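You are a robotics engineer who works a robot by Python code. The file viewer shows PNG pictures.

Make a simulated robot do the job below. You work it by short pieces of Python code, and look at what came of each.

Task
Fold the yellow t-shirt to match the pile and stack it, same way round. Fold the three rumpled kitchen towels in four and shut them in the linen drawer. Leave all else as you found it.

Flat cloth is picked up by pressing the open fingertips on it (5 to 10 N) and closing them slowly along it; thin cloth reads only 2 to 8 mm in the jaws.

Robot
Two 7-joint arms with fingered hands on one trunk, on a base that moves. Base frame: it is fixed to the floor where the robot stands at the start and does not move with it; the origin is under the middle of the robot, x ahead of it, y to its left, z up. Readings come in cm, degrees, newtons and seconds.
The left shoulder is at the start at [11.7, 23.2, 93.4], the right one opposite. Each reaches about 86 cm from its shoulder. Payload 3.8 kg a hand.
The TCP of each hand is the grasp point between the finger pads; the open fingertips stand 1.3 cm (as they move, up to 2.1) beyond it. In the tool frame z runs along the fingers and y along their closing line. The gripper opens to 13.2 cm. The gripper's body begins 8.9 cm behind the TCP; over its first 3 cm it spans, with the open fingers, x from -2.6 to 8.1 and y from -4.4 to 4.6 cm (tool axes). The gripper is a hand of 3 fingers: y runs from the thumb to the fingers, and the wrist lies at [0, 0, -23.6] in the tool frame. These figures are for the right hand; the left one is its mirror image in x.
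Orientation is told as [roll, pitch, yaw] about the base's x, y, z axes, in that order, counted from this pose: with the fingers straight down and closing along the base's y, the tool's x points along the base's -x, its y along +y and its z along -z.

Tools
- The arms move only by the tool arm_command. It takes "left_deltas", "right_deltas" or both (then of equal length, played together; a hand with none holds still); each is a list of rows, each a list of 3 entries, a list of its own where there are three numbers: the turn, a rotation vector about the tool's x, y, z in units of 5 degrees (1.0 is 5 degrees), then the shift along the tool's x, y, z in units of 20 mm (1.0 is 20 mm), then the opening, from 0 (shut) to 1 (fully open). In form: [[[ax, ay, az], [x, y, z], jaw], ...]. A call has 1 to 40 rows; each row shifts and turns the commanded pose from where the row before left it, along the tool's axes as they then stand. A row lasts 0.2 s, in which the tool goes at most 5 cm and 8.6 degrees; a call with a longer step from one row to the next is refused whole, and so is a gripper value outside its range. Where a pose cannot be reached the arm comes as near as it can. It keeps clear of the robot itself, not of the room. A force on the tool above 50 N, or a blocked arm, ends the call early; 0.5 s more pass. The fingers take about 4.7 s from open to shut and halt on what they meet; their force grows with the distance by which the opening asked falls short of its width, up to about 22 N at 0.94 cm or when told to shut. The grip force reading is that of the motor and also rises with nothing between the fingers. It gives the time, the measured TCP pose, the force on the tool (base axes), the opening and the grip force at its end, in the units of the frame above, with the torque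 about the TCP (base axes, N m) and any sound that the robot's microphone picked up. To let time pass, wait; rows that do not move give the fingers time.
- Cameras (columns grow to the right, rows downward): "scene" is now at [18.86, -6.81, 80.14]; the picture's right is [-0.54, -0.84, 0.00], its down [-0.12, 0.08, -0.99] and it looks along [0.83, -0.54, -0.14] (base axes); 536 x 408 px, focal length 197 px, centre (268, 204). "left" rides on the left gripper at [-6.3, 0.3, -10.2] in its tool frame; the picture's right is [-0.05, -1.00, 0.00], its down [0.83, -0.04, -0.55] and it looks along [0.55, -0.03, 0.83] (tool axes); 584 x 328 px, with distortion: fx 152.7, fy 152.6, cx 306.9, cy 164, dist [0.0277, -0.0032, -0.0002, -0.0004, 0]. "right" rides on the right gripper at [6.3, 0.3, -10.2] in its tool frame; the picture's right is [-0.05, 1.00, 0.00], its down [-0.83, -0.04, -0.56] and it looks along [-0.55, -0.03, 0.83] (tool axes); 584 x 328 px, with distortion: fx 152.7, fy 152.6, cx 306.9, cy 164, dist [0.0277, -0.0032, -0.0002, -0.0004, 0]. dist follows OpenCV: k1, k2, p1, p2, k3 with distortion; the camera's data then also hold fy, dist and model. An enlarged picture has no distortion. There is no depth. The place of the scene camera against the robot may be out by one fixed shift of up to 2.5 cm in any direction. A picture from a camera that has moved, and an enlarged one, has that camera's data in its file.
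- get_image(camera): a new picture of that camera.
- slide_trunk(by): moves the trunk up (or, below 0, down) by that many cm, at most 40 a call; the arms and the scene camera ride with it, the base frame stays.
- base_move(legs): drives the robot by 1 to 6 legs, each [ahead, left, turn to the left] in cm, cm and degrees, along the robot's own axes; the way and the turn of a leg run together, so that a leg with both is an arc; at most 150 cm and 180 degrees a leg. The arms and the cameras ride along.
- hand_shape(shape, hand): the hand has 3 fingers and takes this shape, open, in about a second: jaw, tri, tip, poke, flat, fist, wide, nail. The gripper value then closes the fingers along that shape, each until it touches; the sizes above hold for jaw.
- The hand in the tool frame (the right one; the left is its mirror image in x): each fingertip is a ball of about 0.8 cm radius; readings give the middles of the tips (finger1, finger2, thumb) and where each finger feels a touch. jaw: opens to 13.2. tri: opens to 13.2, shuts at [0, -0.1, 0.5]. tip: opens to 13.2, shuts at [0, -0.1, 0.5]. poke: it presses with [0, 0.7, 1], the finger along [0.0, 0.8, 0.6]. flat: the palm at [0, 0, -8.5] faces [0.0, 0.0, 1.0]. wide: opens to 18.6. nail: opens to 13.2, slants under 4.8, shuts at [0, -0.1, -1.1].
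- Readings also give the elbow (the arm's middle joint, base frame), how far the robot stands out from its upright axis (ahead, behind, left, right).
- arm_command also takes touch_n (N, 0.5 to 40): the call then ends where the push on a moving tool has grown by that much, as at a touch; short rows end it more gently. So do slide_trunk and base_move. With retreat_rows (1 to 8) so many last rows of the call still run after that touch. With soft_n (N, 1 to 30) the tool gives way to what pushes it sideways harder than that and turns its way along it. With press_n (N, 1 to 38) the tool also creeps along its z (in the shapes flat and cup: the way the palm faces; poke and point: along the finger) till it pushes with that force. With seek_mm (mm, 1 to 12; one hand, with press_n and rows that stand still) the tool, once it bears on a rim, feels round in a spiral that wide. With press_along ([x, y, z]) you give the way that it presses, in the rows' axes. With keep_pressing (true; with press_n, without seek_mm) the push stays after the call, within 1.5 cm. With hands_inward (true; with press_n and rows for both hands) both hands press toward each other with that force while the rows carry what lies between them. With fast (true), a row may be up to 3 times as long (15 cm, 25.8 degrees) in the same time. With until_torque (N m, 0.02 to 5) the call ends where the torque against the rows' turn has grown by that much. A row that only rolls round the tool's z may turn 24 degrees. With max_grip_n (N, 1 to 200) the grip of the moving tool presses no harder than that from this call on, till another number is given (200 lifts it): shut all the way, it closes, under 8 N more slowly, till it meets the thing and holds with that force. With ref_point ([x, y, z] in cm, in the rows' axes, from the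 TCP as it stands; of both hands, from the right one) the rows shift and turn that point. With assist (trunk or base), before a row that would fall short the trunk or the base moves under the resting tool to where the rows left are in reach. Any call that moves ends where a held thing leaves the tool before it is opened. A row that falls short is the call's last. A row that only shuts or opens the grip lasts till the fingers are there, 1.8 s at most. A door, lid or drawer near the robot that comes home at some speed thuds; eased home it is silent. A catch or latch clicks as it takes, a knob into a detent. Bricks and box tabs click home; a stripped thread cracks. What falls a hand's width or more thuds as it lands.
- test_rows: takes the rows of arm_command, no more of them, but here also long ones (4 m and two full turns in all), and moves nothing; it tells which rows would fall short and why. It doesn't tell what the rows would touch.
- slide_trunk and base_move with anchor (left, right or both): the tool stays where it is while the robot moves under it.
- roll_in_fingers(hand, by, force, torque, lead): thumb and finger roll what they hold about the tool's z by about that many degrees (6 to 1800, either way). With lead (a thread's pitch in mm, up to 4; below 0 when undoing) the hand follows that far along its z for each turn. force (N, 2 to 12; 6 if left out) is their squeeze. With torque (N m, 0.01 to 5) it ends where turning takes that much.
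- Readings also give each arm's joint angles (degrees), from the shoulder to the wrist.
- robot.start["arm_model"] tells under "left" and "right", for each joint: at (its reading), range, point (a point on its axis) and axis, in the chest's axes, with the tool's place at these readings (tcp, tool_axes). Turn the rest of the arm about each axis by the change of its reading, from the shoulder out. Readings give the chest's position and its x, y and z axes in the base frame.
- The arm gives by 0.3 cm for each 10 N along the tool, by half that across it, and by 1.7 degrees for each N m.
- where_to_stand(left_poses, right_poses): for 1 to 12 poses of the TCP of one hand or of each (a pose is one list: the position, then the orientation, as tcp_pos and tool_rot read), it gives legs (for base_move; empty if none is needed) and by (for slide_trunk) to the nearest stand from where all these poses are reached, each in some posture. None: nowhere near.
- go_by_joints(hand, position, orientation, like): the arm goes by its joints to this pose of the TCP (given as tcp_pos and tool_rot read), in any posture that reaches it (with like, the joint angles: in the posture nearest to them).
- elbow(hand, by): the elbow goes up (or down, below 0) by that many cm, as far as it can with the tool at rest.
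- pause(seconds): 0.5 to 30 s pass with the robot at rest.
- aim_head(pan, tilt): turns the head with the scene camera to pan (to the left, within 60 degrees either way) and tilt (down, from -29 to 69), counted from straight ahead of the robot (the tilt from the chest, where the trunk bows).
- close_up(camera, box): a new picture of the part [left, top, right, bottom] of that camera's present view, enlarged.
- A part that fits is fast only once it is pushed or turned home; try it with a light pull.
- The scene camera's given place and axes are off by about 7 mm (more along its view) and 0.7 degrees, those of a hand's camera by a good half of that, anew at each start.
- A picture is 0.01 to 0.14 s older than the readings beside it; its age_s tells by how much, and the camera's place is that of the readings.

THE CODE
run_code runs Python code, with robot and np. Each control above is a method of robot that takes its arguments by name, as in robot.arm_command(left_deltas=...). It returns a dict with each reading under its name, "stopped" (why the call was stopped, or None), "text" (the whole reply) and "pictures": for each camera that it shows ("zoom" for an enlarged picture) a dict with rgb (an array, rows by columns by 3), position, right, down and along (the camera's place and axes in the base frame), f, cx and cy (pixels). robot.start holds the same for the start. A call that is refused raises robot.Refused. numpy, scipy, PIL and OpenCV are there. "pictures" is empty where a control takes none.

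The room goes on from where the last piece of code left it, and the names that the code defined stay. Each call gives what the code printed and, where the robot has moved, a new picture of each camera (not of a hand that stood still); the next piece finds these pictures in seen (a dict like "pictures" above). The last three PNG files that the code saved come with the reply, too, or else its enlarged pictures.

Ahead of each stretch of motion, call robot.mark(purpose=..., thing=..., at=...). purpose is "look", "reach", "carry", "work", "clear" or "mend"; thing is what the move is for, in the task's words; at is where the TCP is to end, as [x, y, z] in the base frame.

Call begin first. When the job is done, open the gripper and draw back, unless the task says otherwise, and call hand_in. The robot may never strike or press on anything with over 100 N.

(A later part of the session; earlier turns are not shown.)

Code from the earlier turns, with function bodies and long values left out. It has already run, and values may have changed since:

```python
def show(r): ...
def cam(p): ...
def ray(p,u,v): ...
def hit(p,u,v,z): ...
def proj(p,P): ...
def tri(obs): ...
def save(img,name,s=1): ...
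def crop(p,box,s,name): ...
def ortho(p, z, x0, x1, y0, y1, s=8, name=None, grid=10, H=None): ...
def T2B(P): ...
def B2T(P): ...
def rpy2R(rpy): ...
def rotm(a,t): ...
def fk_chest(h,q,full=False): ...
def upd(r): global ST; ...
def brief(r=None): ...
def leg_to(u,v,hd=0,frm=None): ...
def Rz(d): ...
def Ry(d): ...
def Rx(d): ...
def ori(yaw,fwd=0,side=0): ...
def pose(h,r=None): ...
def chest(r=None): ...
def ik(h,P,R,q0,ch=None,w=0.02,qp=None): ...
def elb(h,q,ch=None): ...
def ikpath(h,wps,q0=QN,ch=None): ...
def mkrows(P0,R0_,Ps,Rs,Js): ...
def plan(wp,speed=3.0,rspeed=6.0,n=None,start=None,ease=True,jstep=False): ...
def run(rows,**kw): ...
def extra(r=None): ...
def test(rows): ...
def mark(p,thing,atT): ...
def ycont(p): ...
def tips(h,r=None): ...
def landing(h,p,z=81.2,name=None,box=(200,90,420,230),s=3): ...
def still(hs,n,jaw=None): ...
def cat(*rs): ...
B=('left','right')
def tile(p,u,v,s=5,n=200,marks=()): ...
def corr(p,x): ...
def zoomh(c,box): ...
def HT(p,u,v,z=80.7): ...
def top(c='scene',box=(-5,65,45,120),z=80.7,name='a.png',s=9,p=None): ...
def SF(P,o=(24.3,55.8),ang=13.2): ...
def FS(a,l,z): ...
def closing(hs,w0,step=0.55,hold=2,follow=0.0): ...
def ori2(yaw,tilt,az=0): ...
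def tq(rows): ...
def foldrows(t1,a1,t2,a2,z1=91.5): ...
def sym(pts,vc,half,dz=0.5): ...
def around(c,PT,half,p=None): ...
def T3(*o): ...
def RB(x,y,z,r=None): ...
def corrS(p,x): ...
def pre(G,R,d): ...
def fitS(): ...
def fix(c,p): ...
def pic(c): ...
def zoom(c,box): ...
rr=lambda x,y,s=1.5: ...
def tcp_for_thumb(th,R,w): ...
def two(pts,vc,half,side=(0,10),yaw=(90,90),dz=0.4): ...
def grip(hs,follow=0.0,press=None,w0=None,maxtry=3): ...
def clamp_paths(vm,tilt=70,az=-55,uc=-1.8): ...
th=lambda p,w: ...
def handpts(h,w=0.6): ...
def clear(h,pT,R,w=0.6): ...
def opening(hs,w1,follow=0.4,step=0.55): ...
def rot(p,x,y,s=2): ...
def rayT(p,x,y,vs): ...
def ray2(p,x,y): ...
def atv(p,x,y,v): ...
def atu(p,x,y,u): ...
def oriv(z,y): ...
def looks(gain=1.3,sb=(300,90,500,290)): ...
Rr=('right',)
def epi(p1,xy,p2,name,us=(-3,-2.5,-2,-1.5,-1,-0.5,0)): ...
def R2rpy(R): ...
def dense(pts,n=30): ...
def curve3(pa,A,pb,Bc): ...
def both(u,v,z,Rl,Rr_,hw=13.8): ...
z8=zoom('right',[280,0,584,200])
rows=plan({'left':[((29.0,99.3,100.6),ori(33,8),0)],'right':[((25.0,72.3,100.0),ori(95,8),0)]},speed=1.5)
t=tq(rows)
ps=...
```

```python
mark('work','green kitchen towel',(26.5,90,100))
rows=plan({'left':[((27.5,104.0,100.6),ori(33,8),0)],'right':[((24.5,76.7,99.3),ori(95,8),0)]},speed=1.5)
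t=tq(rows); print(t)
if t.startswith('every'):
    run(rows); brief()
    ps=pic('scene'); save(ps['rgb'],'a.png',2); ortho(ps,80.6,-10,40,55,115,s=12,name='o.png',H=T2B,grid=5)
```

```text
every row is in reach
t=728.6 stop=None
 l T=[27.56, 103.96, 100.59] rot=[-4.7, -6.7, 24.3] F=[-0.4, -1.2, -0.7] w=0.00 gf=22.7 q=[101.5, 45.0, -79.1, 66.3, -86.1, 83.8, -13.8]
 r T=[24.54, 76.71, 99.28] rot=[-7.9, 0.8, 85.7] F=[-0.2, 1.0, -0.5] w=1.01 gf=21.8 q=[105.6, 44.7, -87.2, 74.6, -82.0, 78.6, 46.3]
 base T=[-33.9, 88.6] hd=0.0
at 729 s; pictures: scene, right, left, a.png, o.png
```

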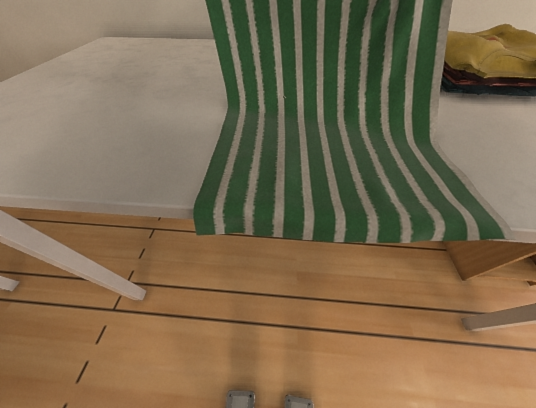

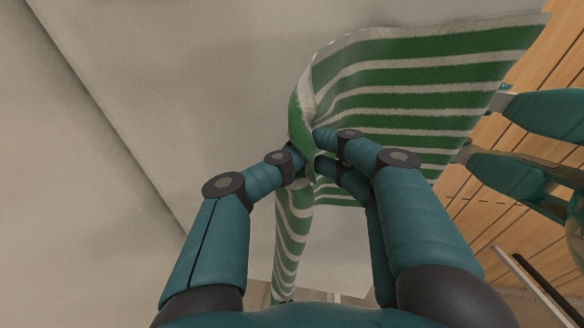

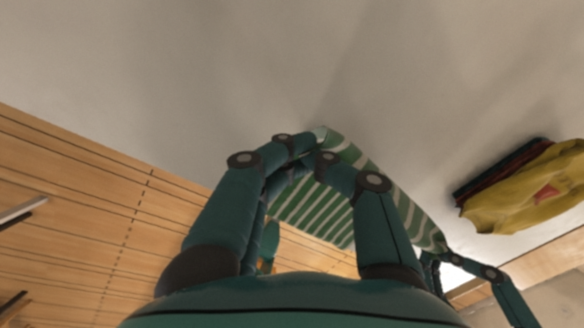

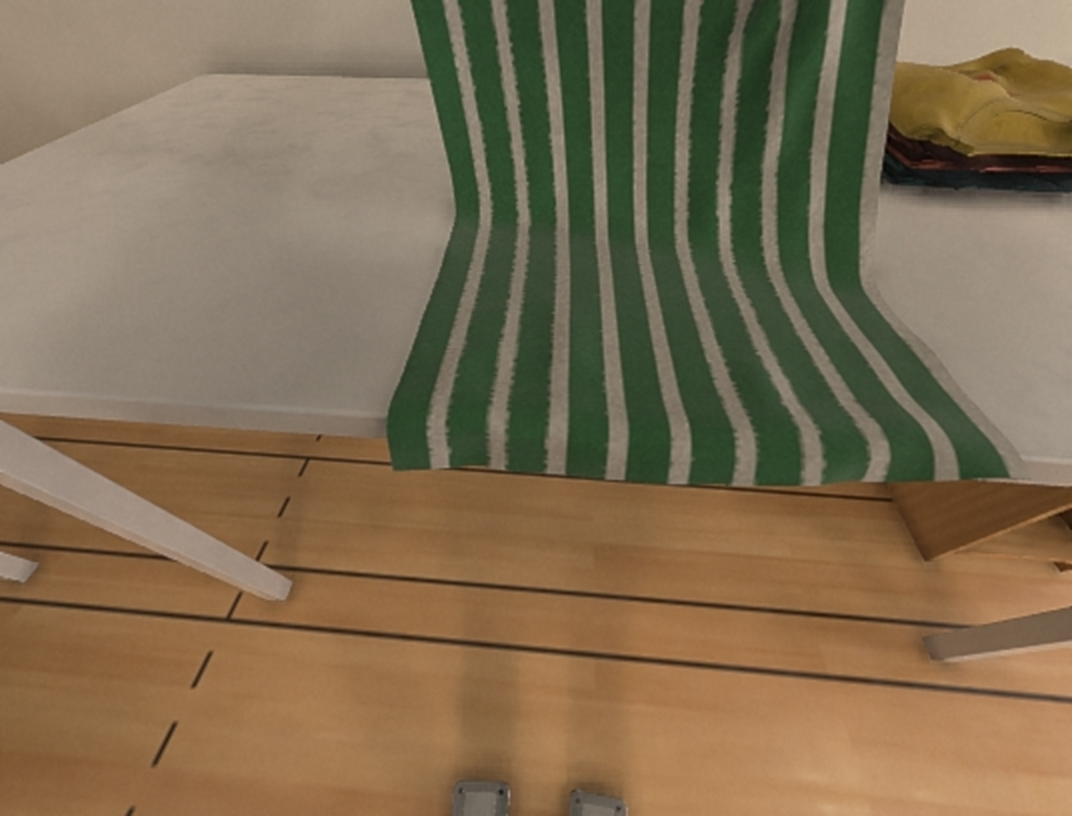

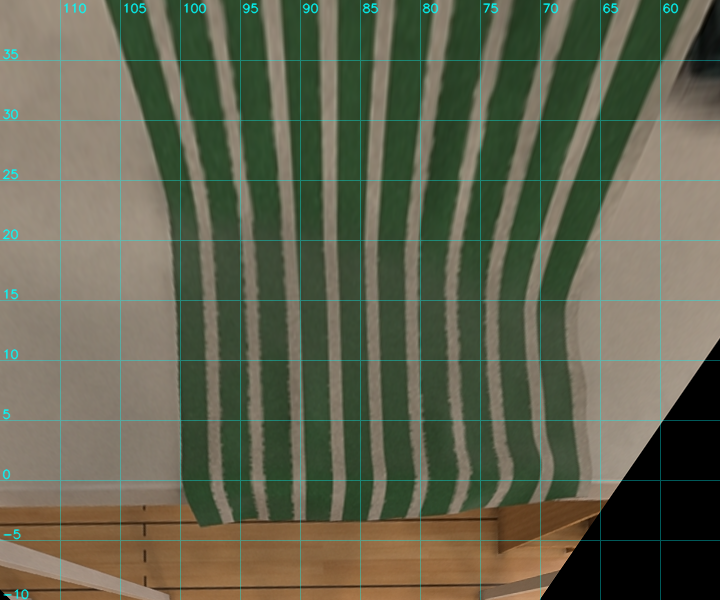

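```python
mark('work','green kitchen towel',(18,87,97))
rows=plan({'left':[((26,102.3,99.5),ori(33,5),0)],'right':[((24.5,75.2,95.8),ori(135,4),0)]},speed=1.8,rspeed=7)
t=tq(rows); print(t)
if t.startswith('every'):
    run(rows); brief()
    p0=pic('scene'); ortho(p0,80.6,-10,40,55,115,s=12,name='o0.png',H=T2B,grid=5)
    upd(robot.base_move(legs=[leg_to(-41.5,87.3,0)])); brief()
    ps=pic('scene'); save(ps['rgb'],'a.png',2); ortho(ps,80.6,-10,40,55,115,s=12,name='o.png',H=T2B,grid=5)
```

```text
every row is in reach
t=730.6 stop=None
 l T=[26.04, 102.28, 99.53] rot=[-2.8, -4.1, 24.0] F=[-0.2, -0.7, -0.6] w=0.00 gf=22.0 q=[101.2, 42.9, -79.2, 66.3, -84.7, 85.5, -12.2]
 r T=[24.47, 75.19, 95.68] rot=[-2.9, 3.1, 125.8] F=[-0.3, 0.7, -0.5] w=0.90 gf=21.5 q=[101.0, 43.7, -86.0, 71.0, -82.3, 79.4, 2.5]
 base T=[-33.9, 88.6] hd=0.0
t=732.4 stop=None
 l T=[18.49, 101.02, 99.4] rot=[-2.7, -4.1, 24.0] F=[-0.3, -0.7, -0.6] w=0.00 gf=21.7 q=[101.1, 43.0, -79.2, 66.5, -84.7, 85.5, -12.0]
 r T=[17.02, 73.95, 95.64] rot=[-2.9, 3.1, 125.7] F=[-0.2, 0.5, -0.5] w=0.90 gf=22.2 q=[101.1, 43.7, -86.0, 71.0, -82.3, 79.4, 2.6]
 base T=[-41.5, 87.5] hd=-0.3
at 732 s; pictures: scene, right, left, o0.png, a.png, o.png
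```

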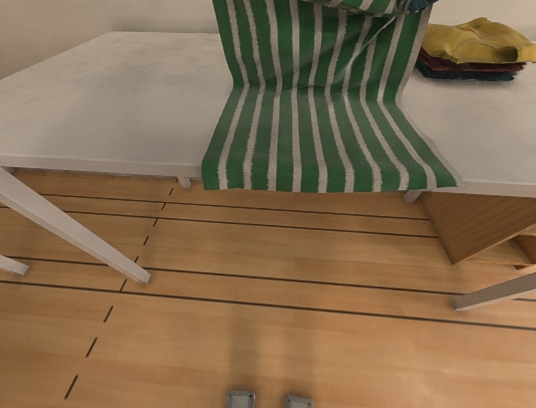

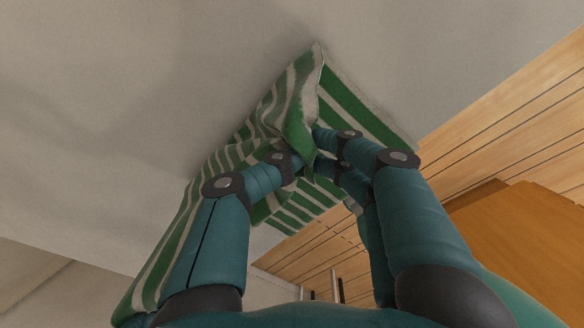

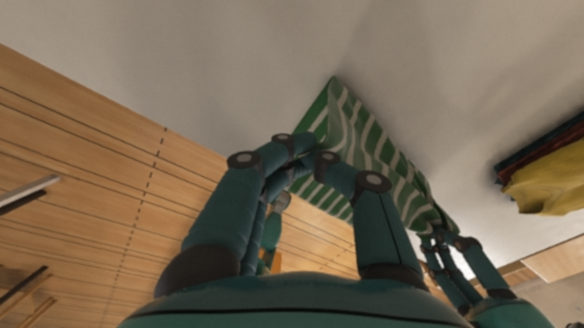

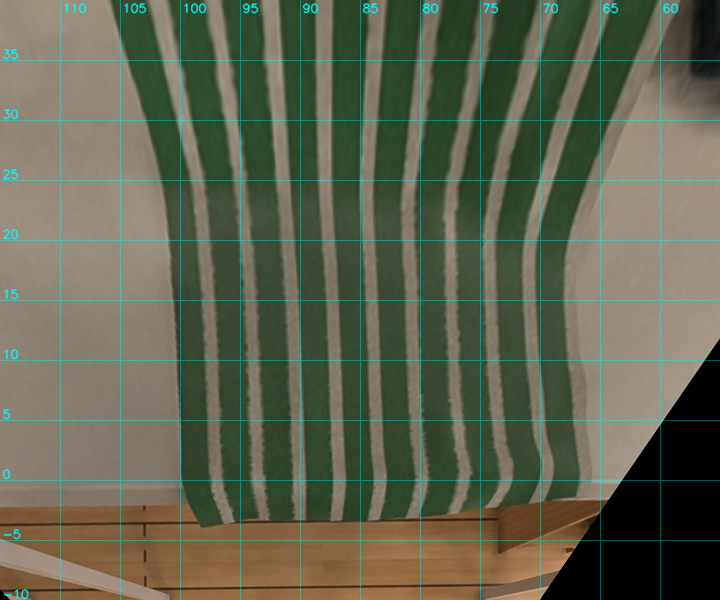

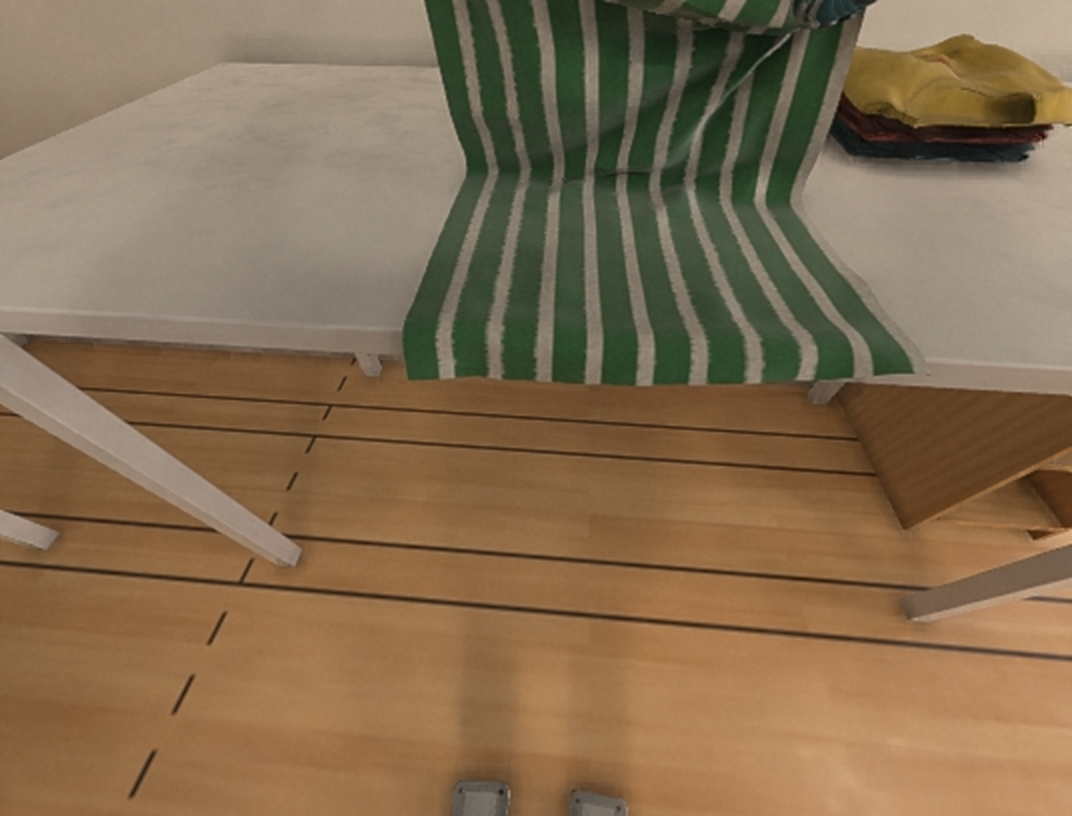

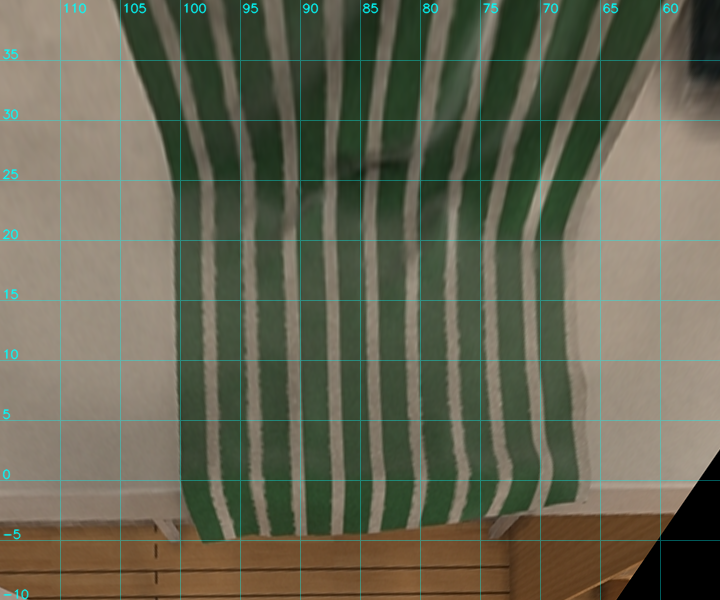

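```python
print(T3((p0,197,235),(ps,204,189)),T3((p0,512,239),(ps,464,187)),T3((p0,307,241),(ps,296,191.5)))
mark('work','green kitchen towel',(0,85.3,85))
rows=plan({'left':[((11.5,100,96.3),ori(35,4),0),((4.5,99.3,90),ori(38,6),0),((0.3,99,85.3),ori(40,8),0)],
           'right':[((12,72.9,94),ori(160,3),0),((6,72.2,89.5),ori(178,2),0),((2.0,71.9,85.3),ori(183,2),0)]},speed=2.0,rspeed=7)
t=tq(rows); print(t)
if t.startswith('every'):
    run(rows); brief()
    ps=pic('scene'); save(ps['rgb'],'a.png',2); pl=pic('left'); pr=pic('right'); save(pl['rgb'],'l.png',2); save(pr['rgb'],'r.png',2)
```

```text
(array([-2.1, 99.9, 77. ]), [0.05, 0.05]) (array([-0.7, 64.8, 79.5]), [0.0, 0.0]) (array([-2.2, 86.6, 78. ]), [0.03, 0.03])
every row is in reach
t=735.7 stop=None
 l T=[0.18, 99.0, 85.35] rot=[-5.0, -6.0, 31.0] F=[-0.3, -0.3, -0.4] w=0.00 gf=22.2 q=[88.0, 52.6, -87.2, 115.7, -106.4, 72.9, 35.1]
 r T=[1.91, 71.85, 85.33] rot=[-0.1, 1.9, 173.6] F=[0.0, 0.6, -0.1] w=0.79 gf=21.6 q=[89.7, 56.7, -89.7, 108.8, -95.8, 69.9, -20.9]
 base T=[-41.5, 87.5] hd=-0.3
at 736 s; pictures: scene, right, left, a.png, l.png, r.png
```

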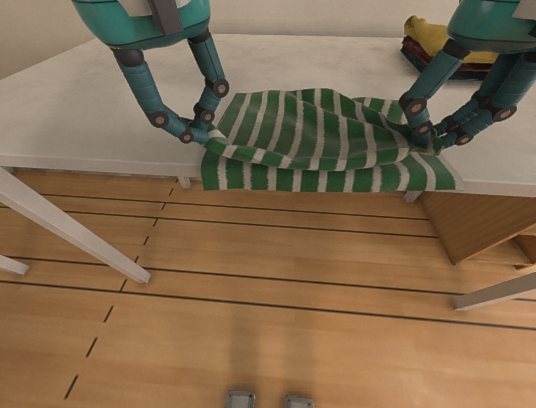

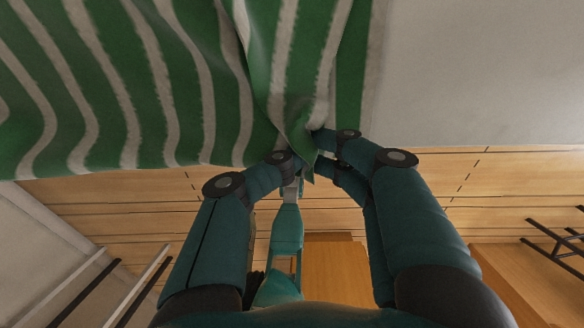

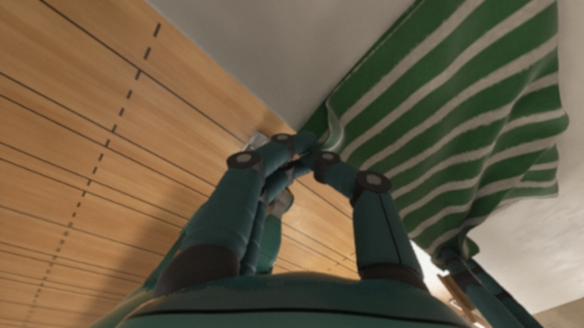

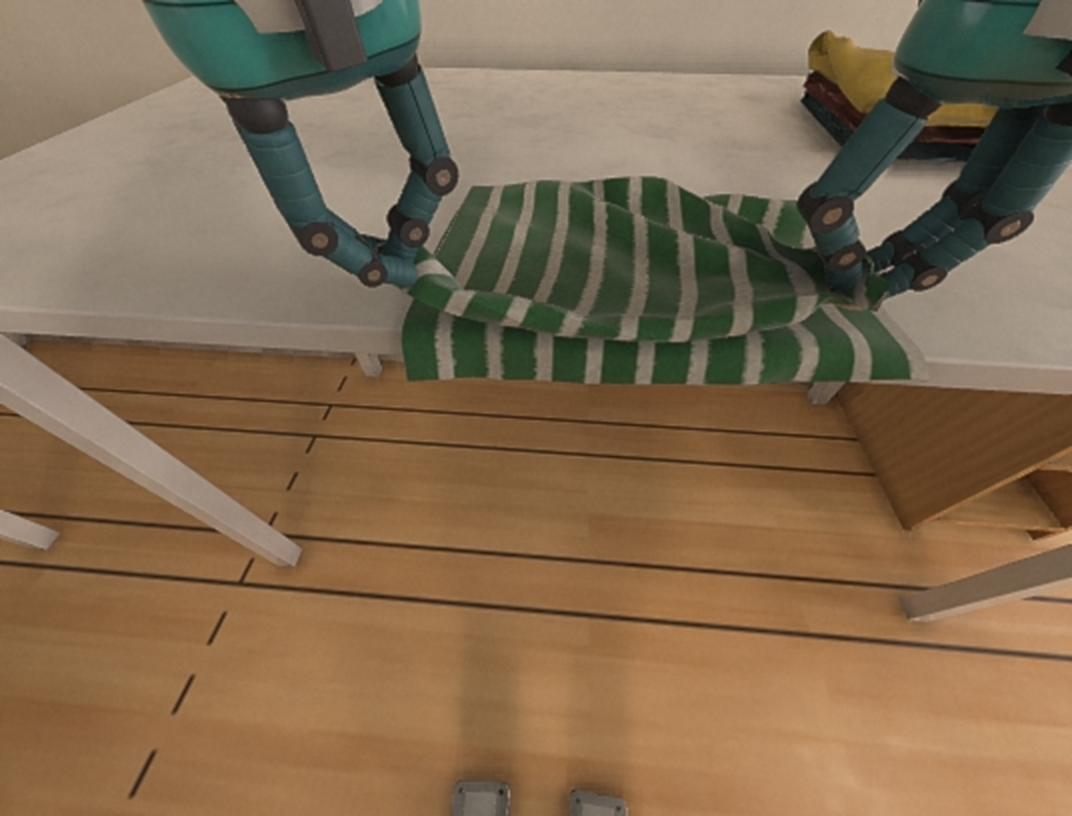

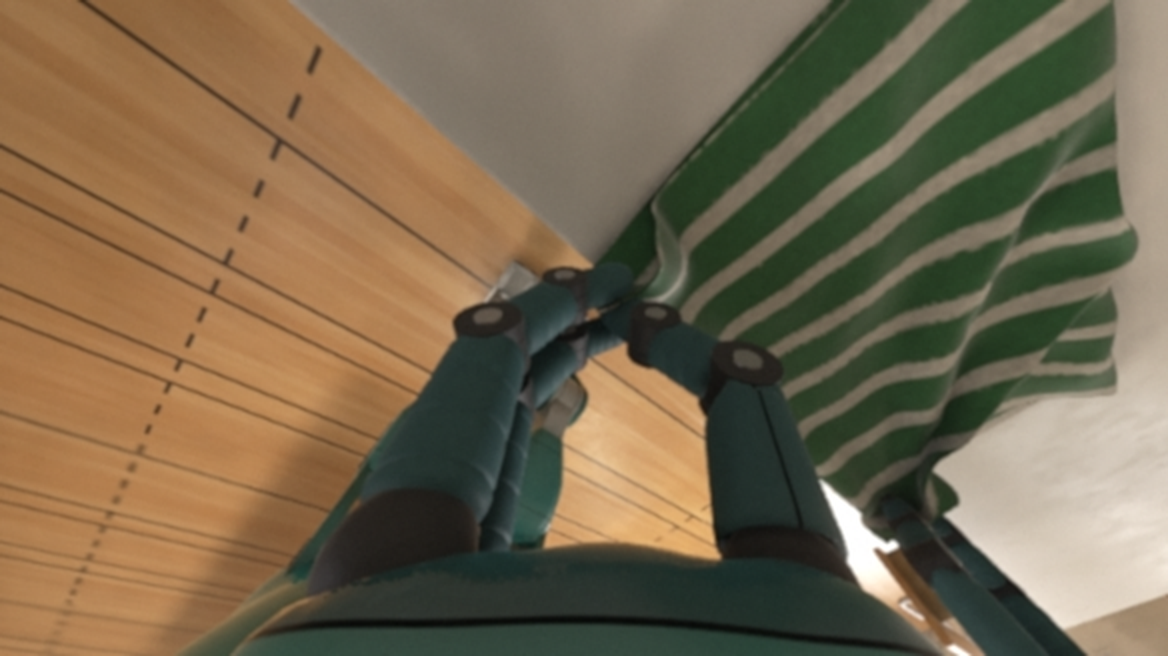

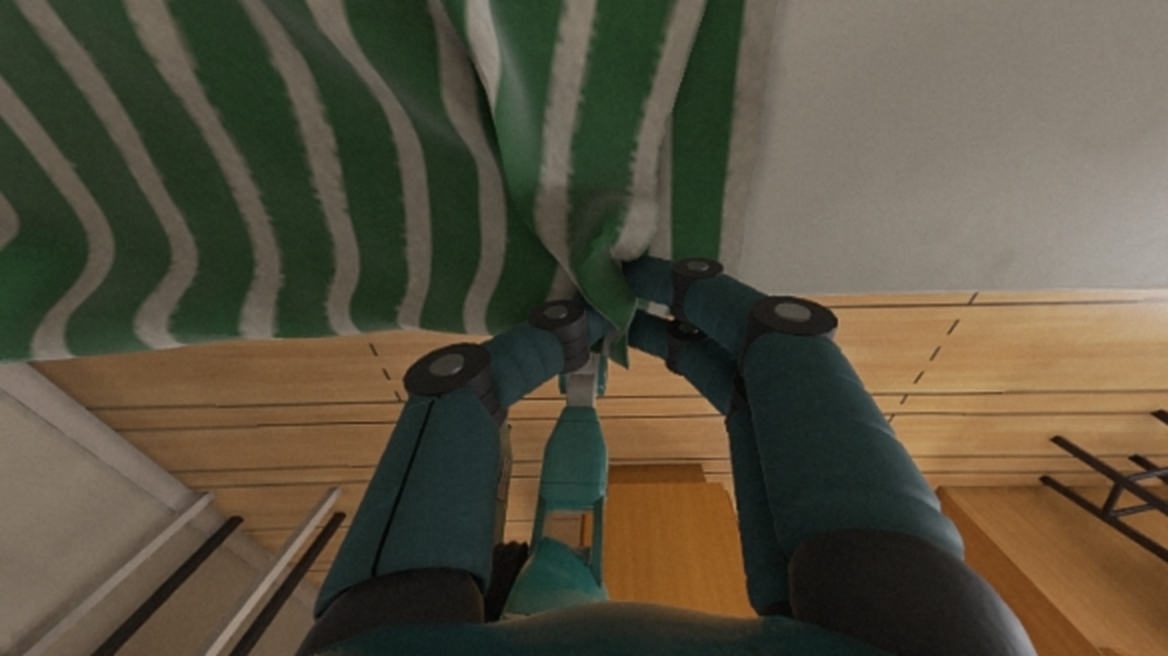

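```python
z7=zoom('scene',[185,50,485,230]); save(z7['rgb'],'a.png',2)
ortho(z7,81.5,-8,32,58,108,s=16,name='o.png',H=T2B,grid=5)
ortho(pl,81.3,-8,32,58,108,s=16,name='o2.png',H=T2B,grid=5)
print(T3((ps,235,94),(ps,235,94)) if 0 else '', T3((ps,403,101),(pl,557.5,195)))
```

```text
(array([17. , 68.4, 82.6]), [0.31, 0.31])
at 736 s; pictures: a.png, o.png, o2.png
```

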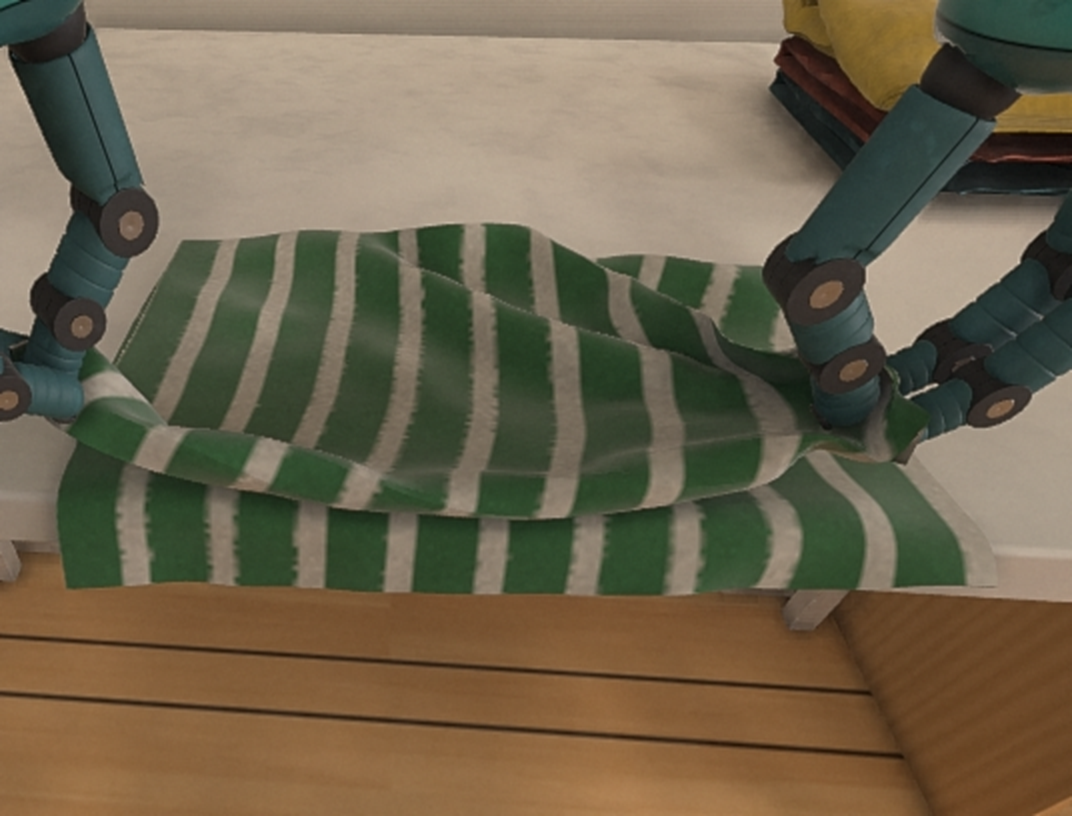

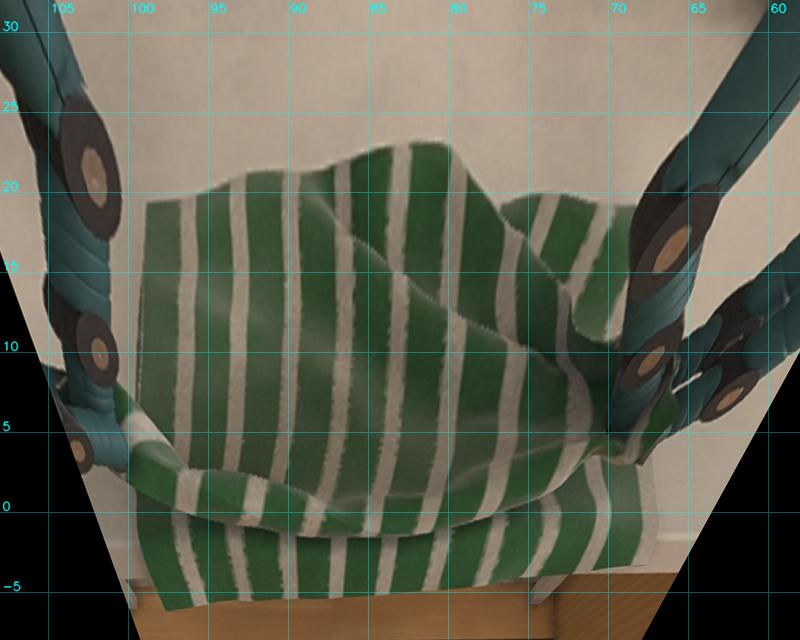

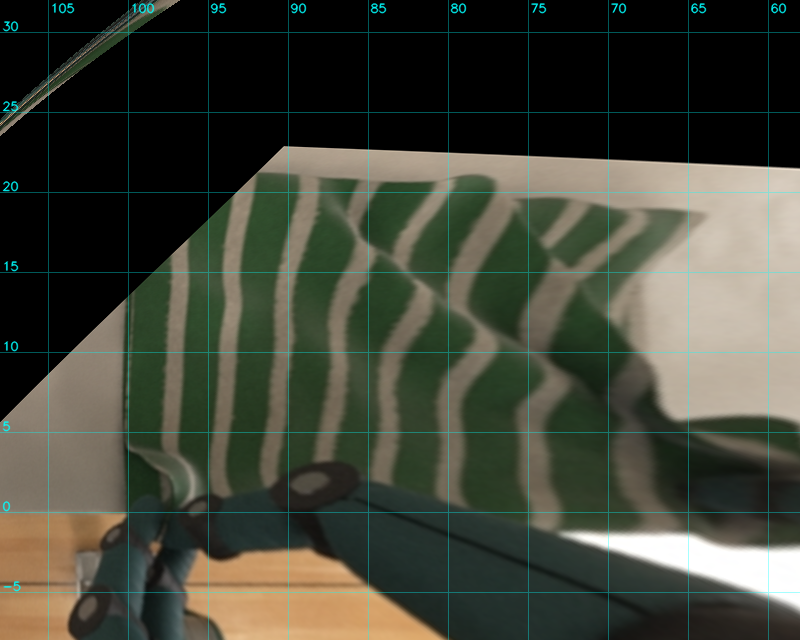

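```python
z8=zoom('right',[220,0,440,200]); z9=zoom('left',[400,90,584,300]); z10=zoom('scene',[350,80,480,195])
save(z8['rgb'],'a.png',2); save(z9['rgb'],'b.png',2); save(z10['rgb'],'c.png',2)
```

```text
at 736 s; pictures: a.png, b.png, c.png
```

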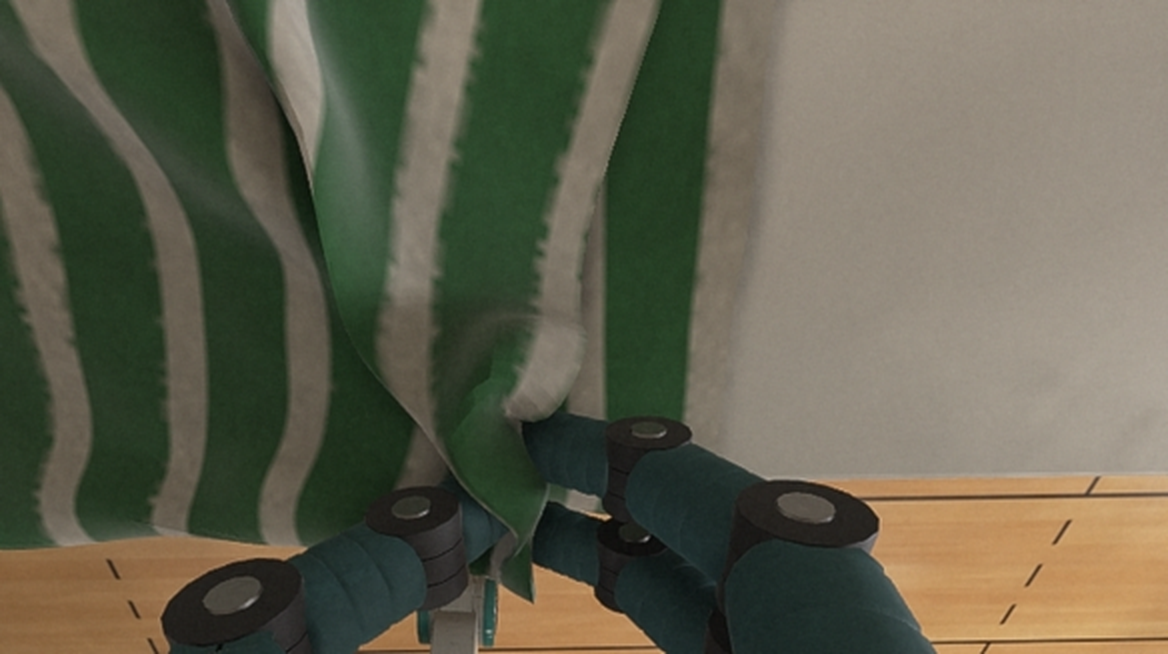

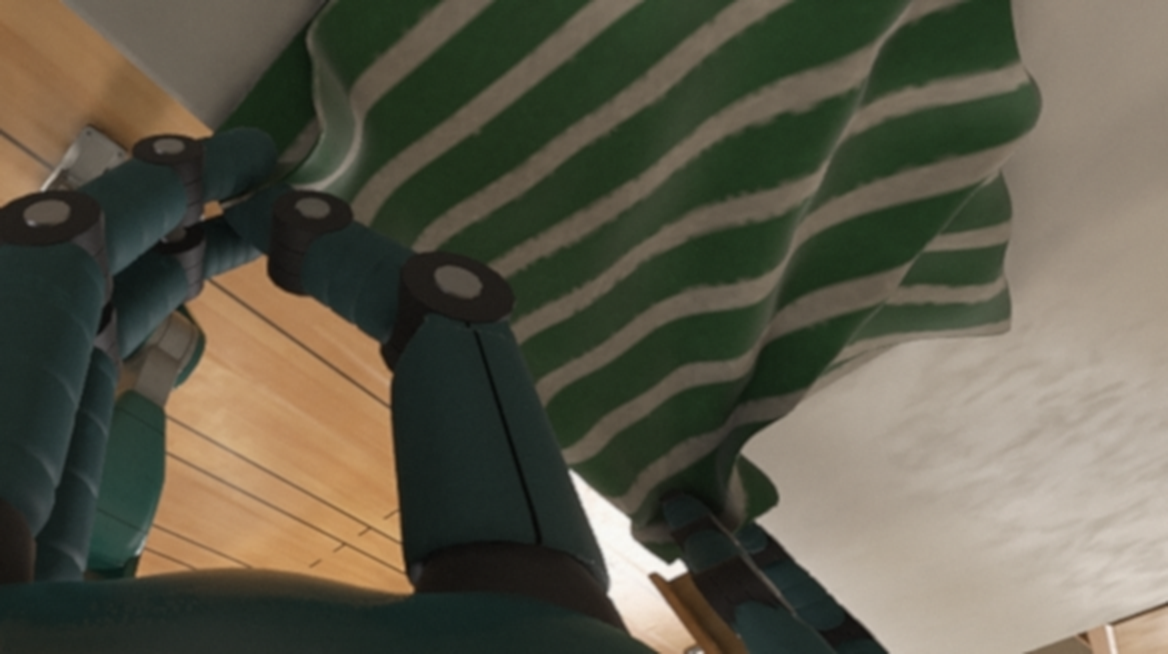

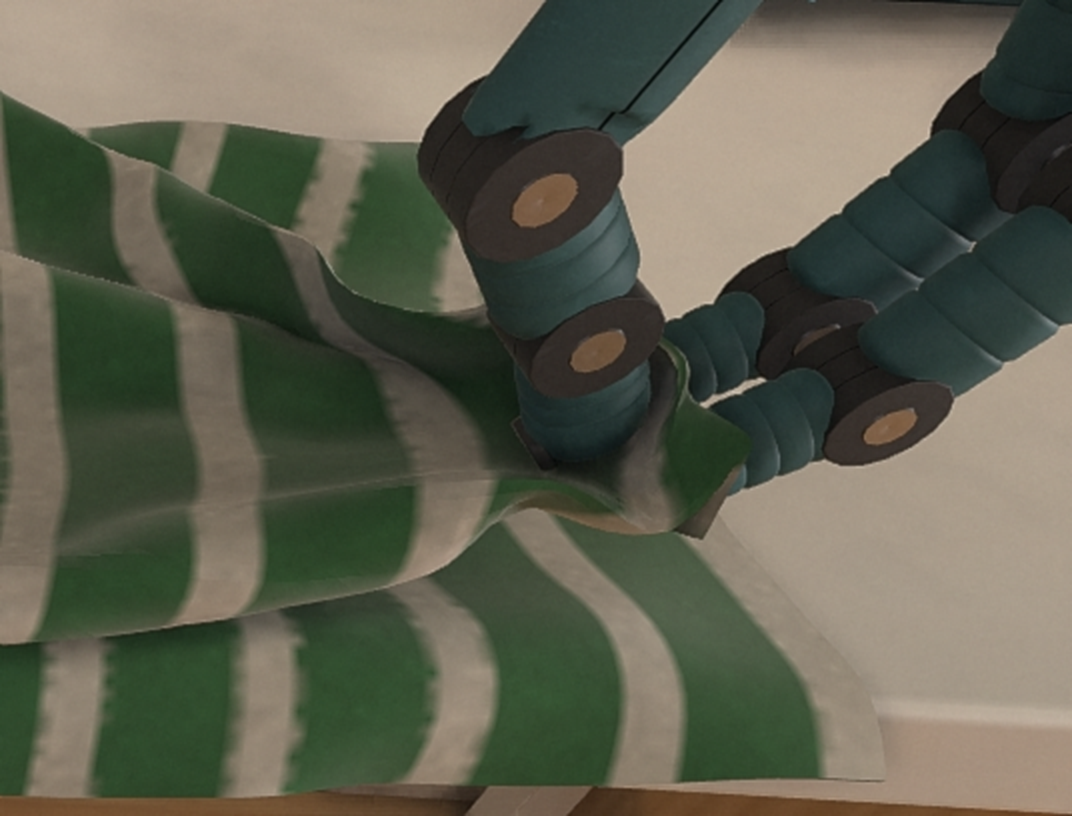

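```python
mark('work','green kitchen towel',(-0.7,86.5,83))
rows=plan({'left':[((-2.4,100.0,82.8),ori(42,8),0)],'right':[((1.0,72.9,83.3),ori(183,2),0)]},speed=1.2)
t=tq(rows); print(t)
if t.startswith('every'):
    run(rows); brief()
    z7=zoom('scene',[185,50,485,230]); save(z7['rgb'],'a0.png',2)
    mark('clear','green kitchen towel',(-3,86.5,88))
    o=opening(B,4.4,follow={'left':-0.35,'right':-0.42})
    run(o); brief()
    z7=zoom('scene',[185,50,485,230]); save(z7['rgb'],'a.png',2)
    pr=pic('right'); save(pr['rgb'],'r.png',2)
```

```text
every row is in reach
t=737.1 stop=None
 l T=[-2.38, 99.99, 82.75] rot=[-5.7, -5.9, 33.3] F=[-0.2, -0.3, -0.6] w=0.00 gf=21.9 q=[84.2, 53.8, -88.9, 120.3, -112.5, 71.8, 41.5]
 r T=[1.01, 72.96, 83.25] rot=[0.3, 2.2, 173.9] F=[-0.1, 0.4, -0.2] w=0.76 gf=22.2 q=[88.9, 54.2, -91.9, 109.3, -99.1, 68.2, -17.4]
 base T=[-41.5, 87.5] hd=-0.3
t=739.4 stop=None
 l T=[-3.3, 101.07, 82.58] rot=[-5.7, -5.9, 33.3] F=[-0.2, -0.7, -0.1] w=4.28 gf=0.0 q=[83.3, 55.9, -89.2, 122.7, -113.7, 71.6, 42.1]
 r T=[1.13, 71.15, 83.24] rot=[0.3, 2.3, 173.9] F=[-0.1, 0.2, -0.4] w=4.36 gf=0.1 q=[88.2, 56.9, -91.9, 109.9, -99.0, 67.6, -19.6]
 base T=[-41.5, 87.5] hd=-0.3
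at 739 s; pictures: scene, right, left, a0.png, a.png, r.png
```

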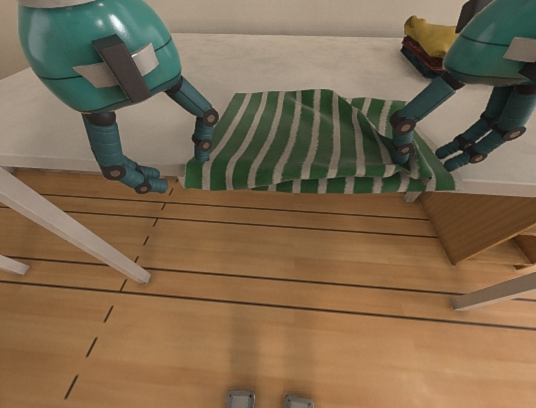

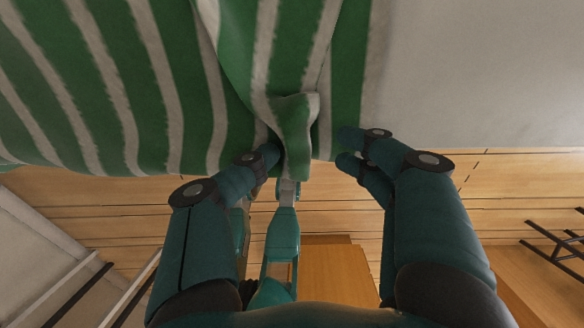

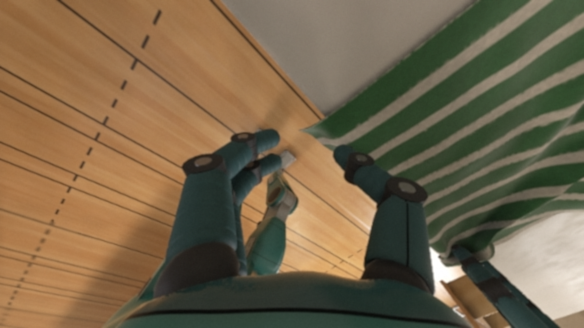

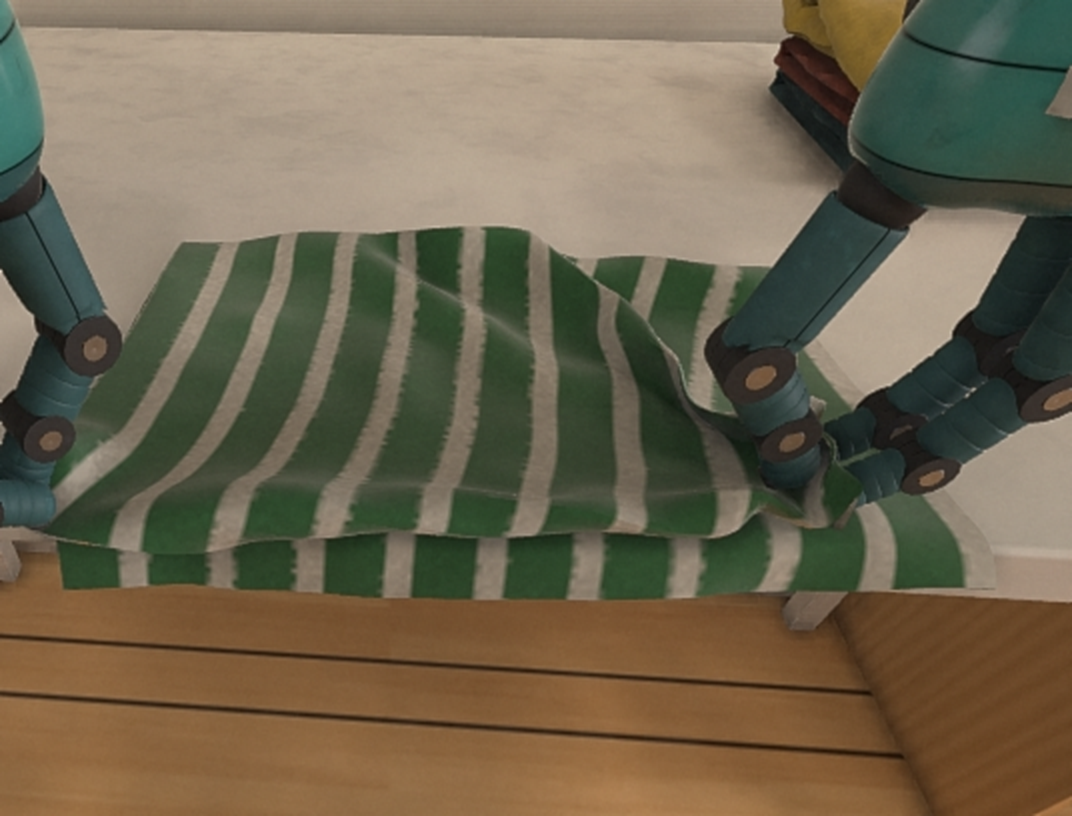

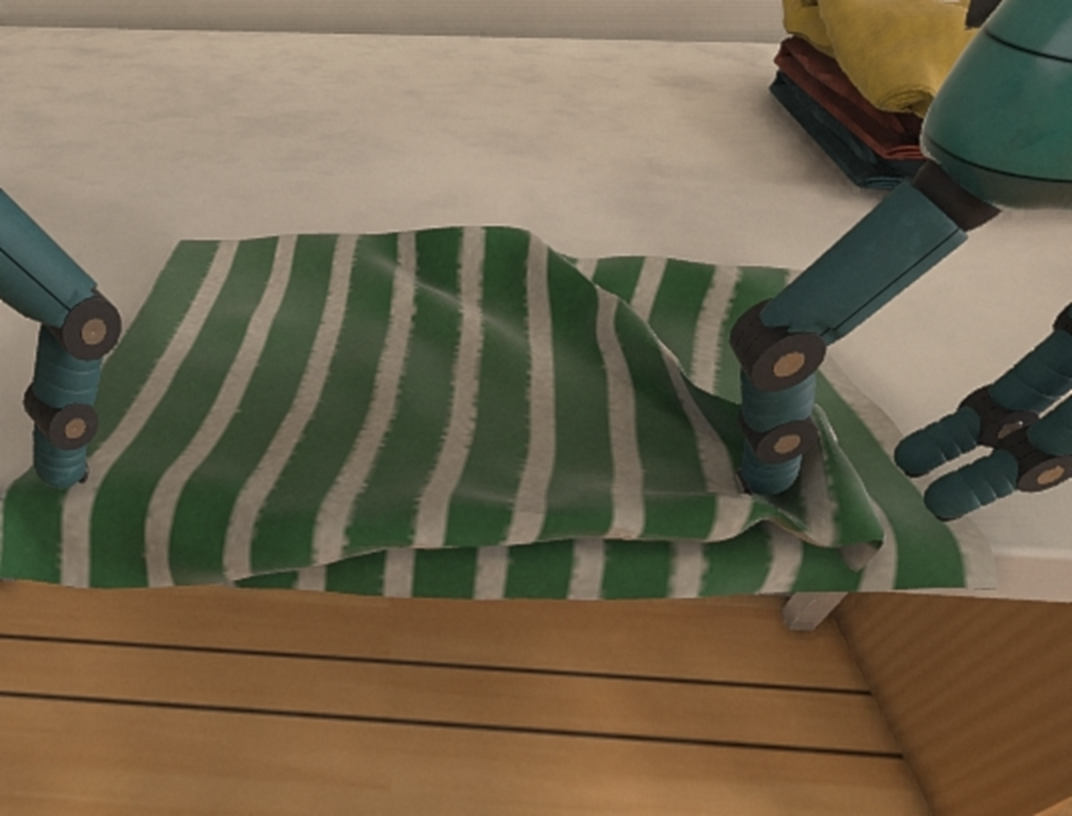

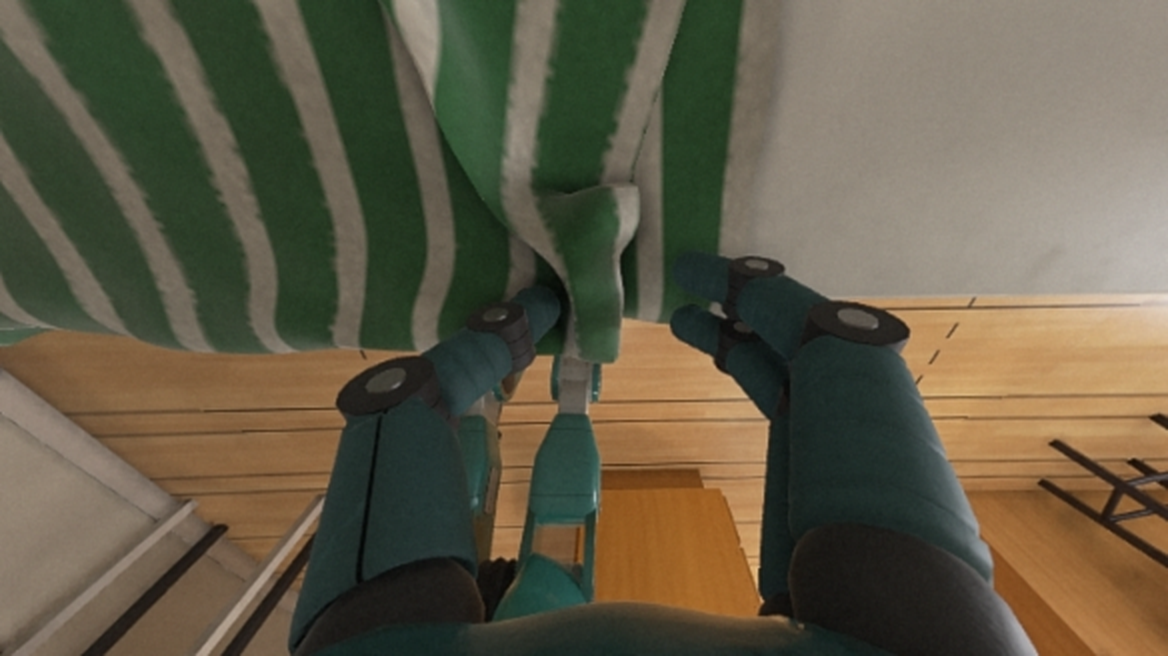

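```python
mark('mend','green kitchen towel',(0.3,70,84.5))
rl=plan({'left':[((-3.8,101.3,85),None,4.4),((-4.5,101.5,89),ori(30,12,-5),4.4)]},speed=1.2,n=9)
rr=closing(Rr,4.4,follow=0.42,hold=2)
n=max(len(rl['left_deltas']),len(rr['right_deltas'])); print(len(rl['left_deltas']),len(rr['right_deltas']))
while len(rl['left_deltas'])<n: rl['left_deltas'].append([[0,0,0],[0,0,0],4.4/13.2])
while len(rr['right_deltas'])<n: rr['right_deltas'].append([[0,0,0],[0,0,0],0])
rows={**rl,**rr}; t=tq(rows); print(t)
if t.startswith('every'):
    run(rows); brief()
    run(plan({'right':[((0.6,71.8,84.3),None,0),((0.0,70.0,84.3),None,0)]},speed=1.0)); brief()
    z7=zoom('scene',[175,50,485,230]); save(z7['rgb'],'a.png',2)
    pr=pic('right'); save(pr['rgb'],'r.png',2)
```

```text
9 9
every row is in reach
t=741.7 stop=None
 l T=[-4.52, 101.43, 89.08] rot=[-10.4, -8.0, 21.6] F=[-0.2, -0.4, -0.6] w=4.28 gf=0.2 q=[89.0, 64.9, -86.5, 133.7, -111.0, 70.1, 32.8]
 r T=[1.03, 72.76, 83.33] rot=[0.3, 2.3, 173.9] F=[-0.1, 0.3, 0.2] w=0.00 gf=10.1 q=[88.9, 54.6, -91.5, 109.5, -99.1, 68.5, -17.7]
 base T=[-41.5, 87.5] hd=-0.3
t=743.3 stop=None
 l T=[-4.51, 101.45, 89.07] rot=[-10.3, -8.0, 21.6] F=[-0.2, -0.5, -0.5] w=4.28 gf=0.0 q=[89.0, 64.9, -86.5, 133.7, -110.9, 70.1, 32.8]
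 r T=[-0.04, 69.98, 84.3] rot=[0.3, 2.3, 173.9] F=[-0.2, 0.8, -0.3] w=0.00 gf=22.4 q=[88.5, 60.3, -91.3, 113.9, -99.0, 68.3, -19.0]
 base T=[-41.5, 87.5] hd=-0.3
at 744 s; pictures: scene, right, left, a.png, r.png
```

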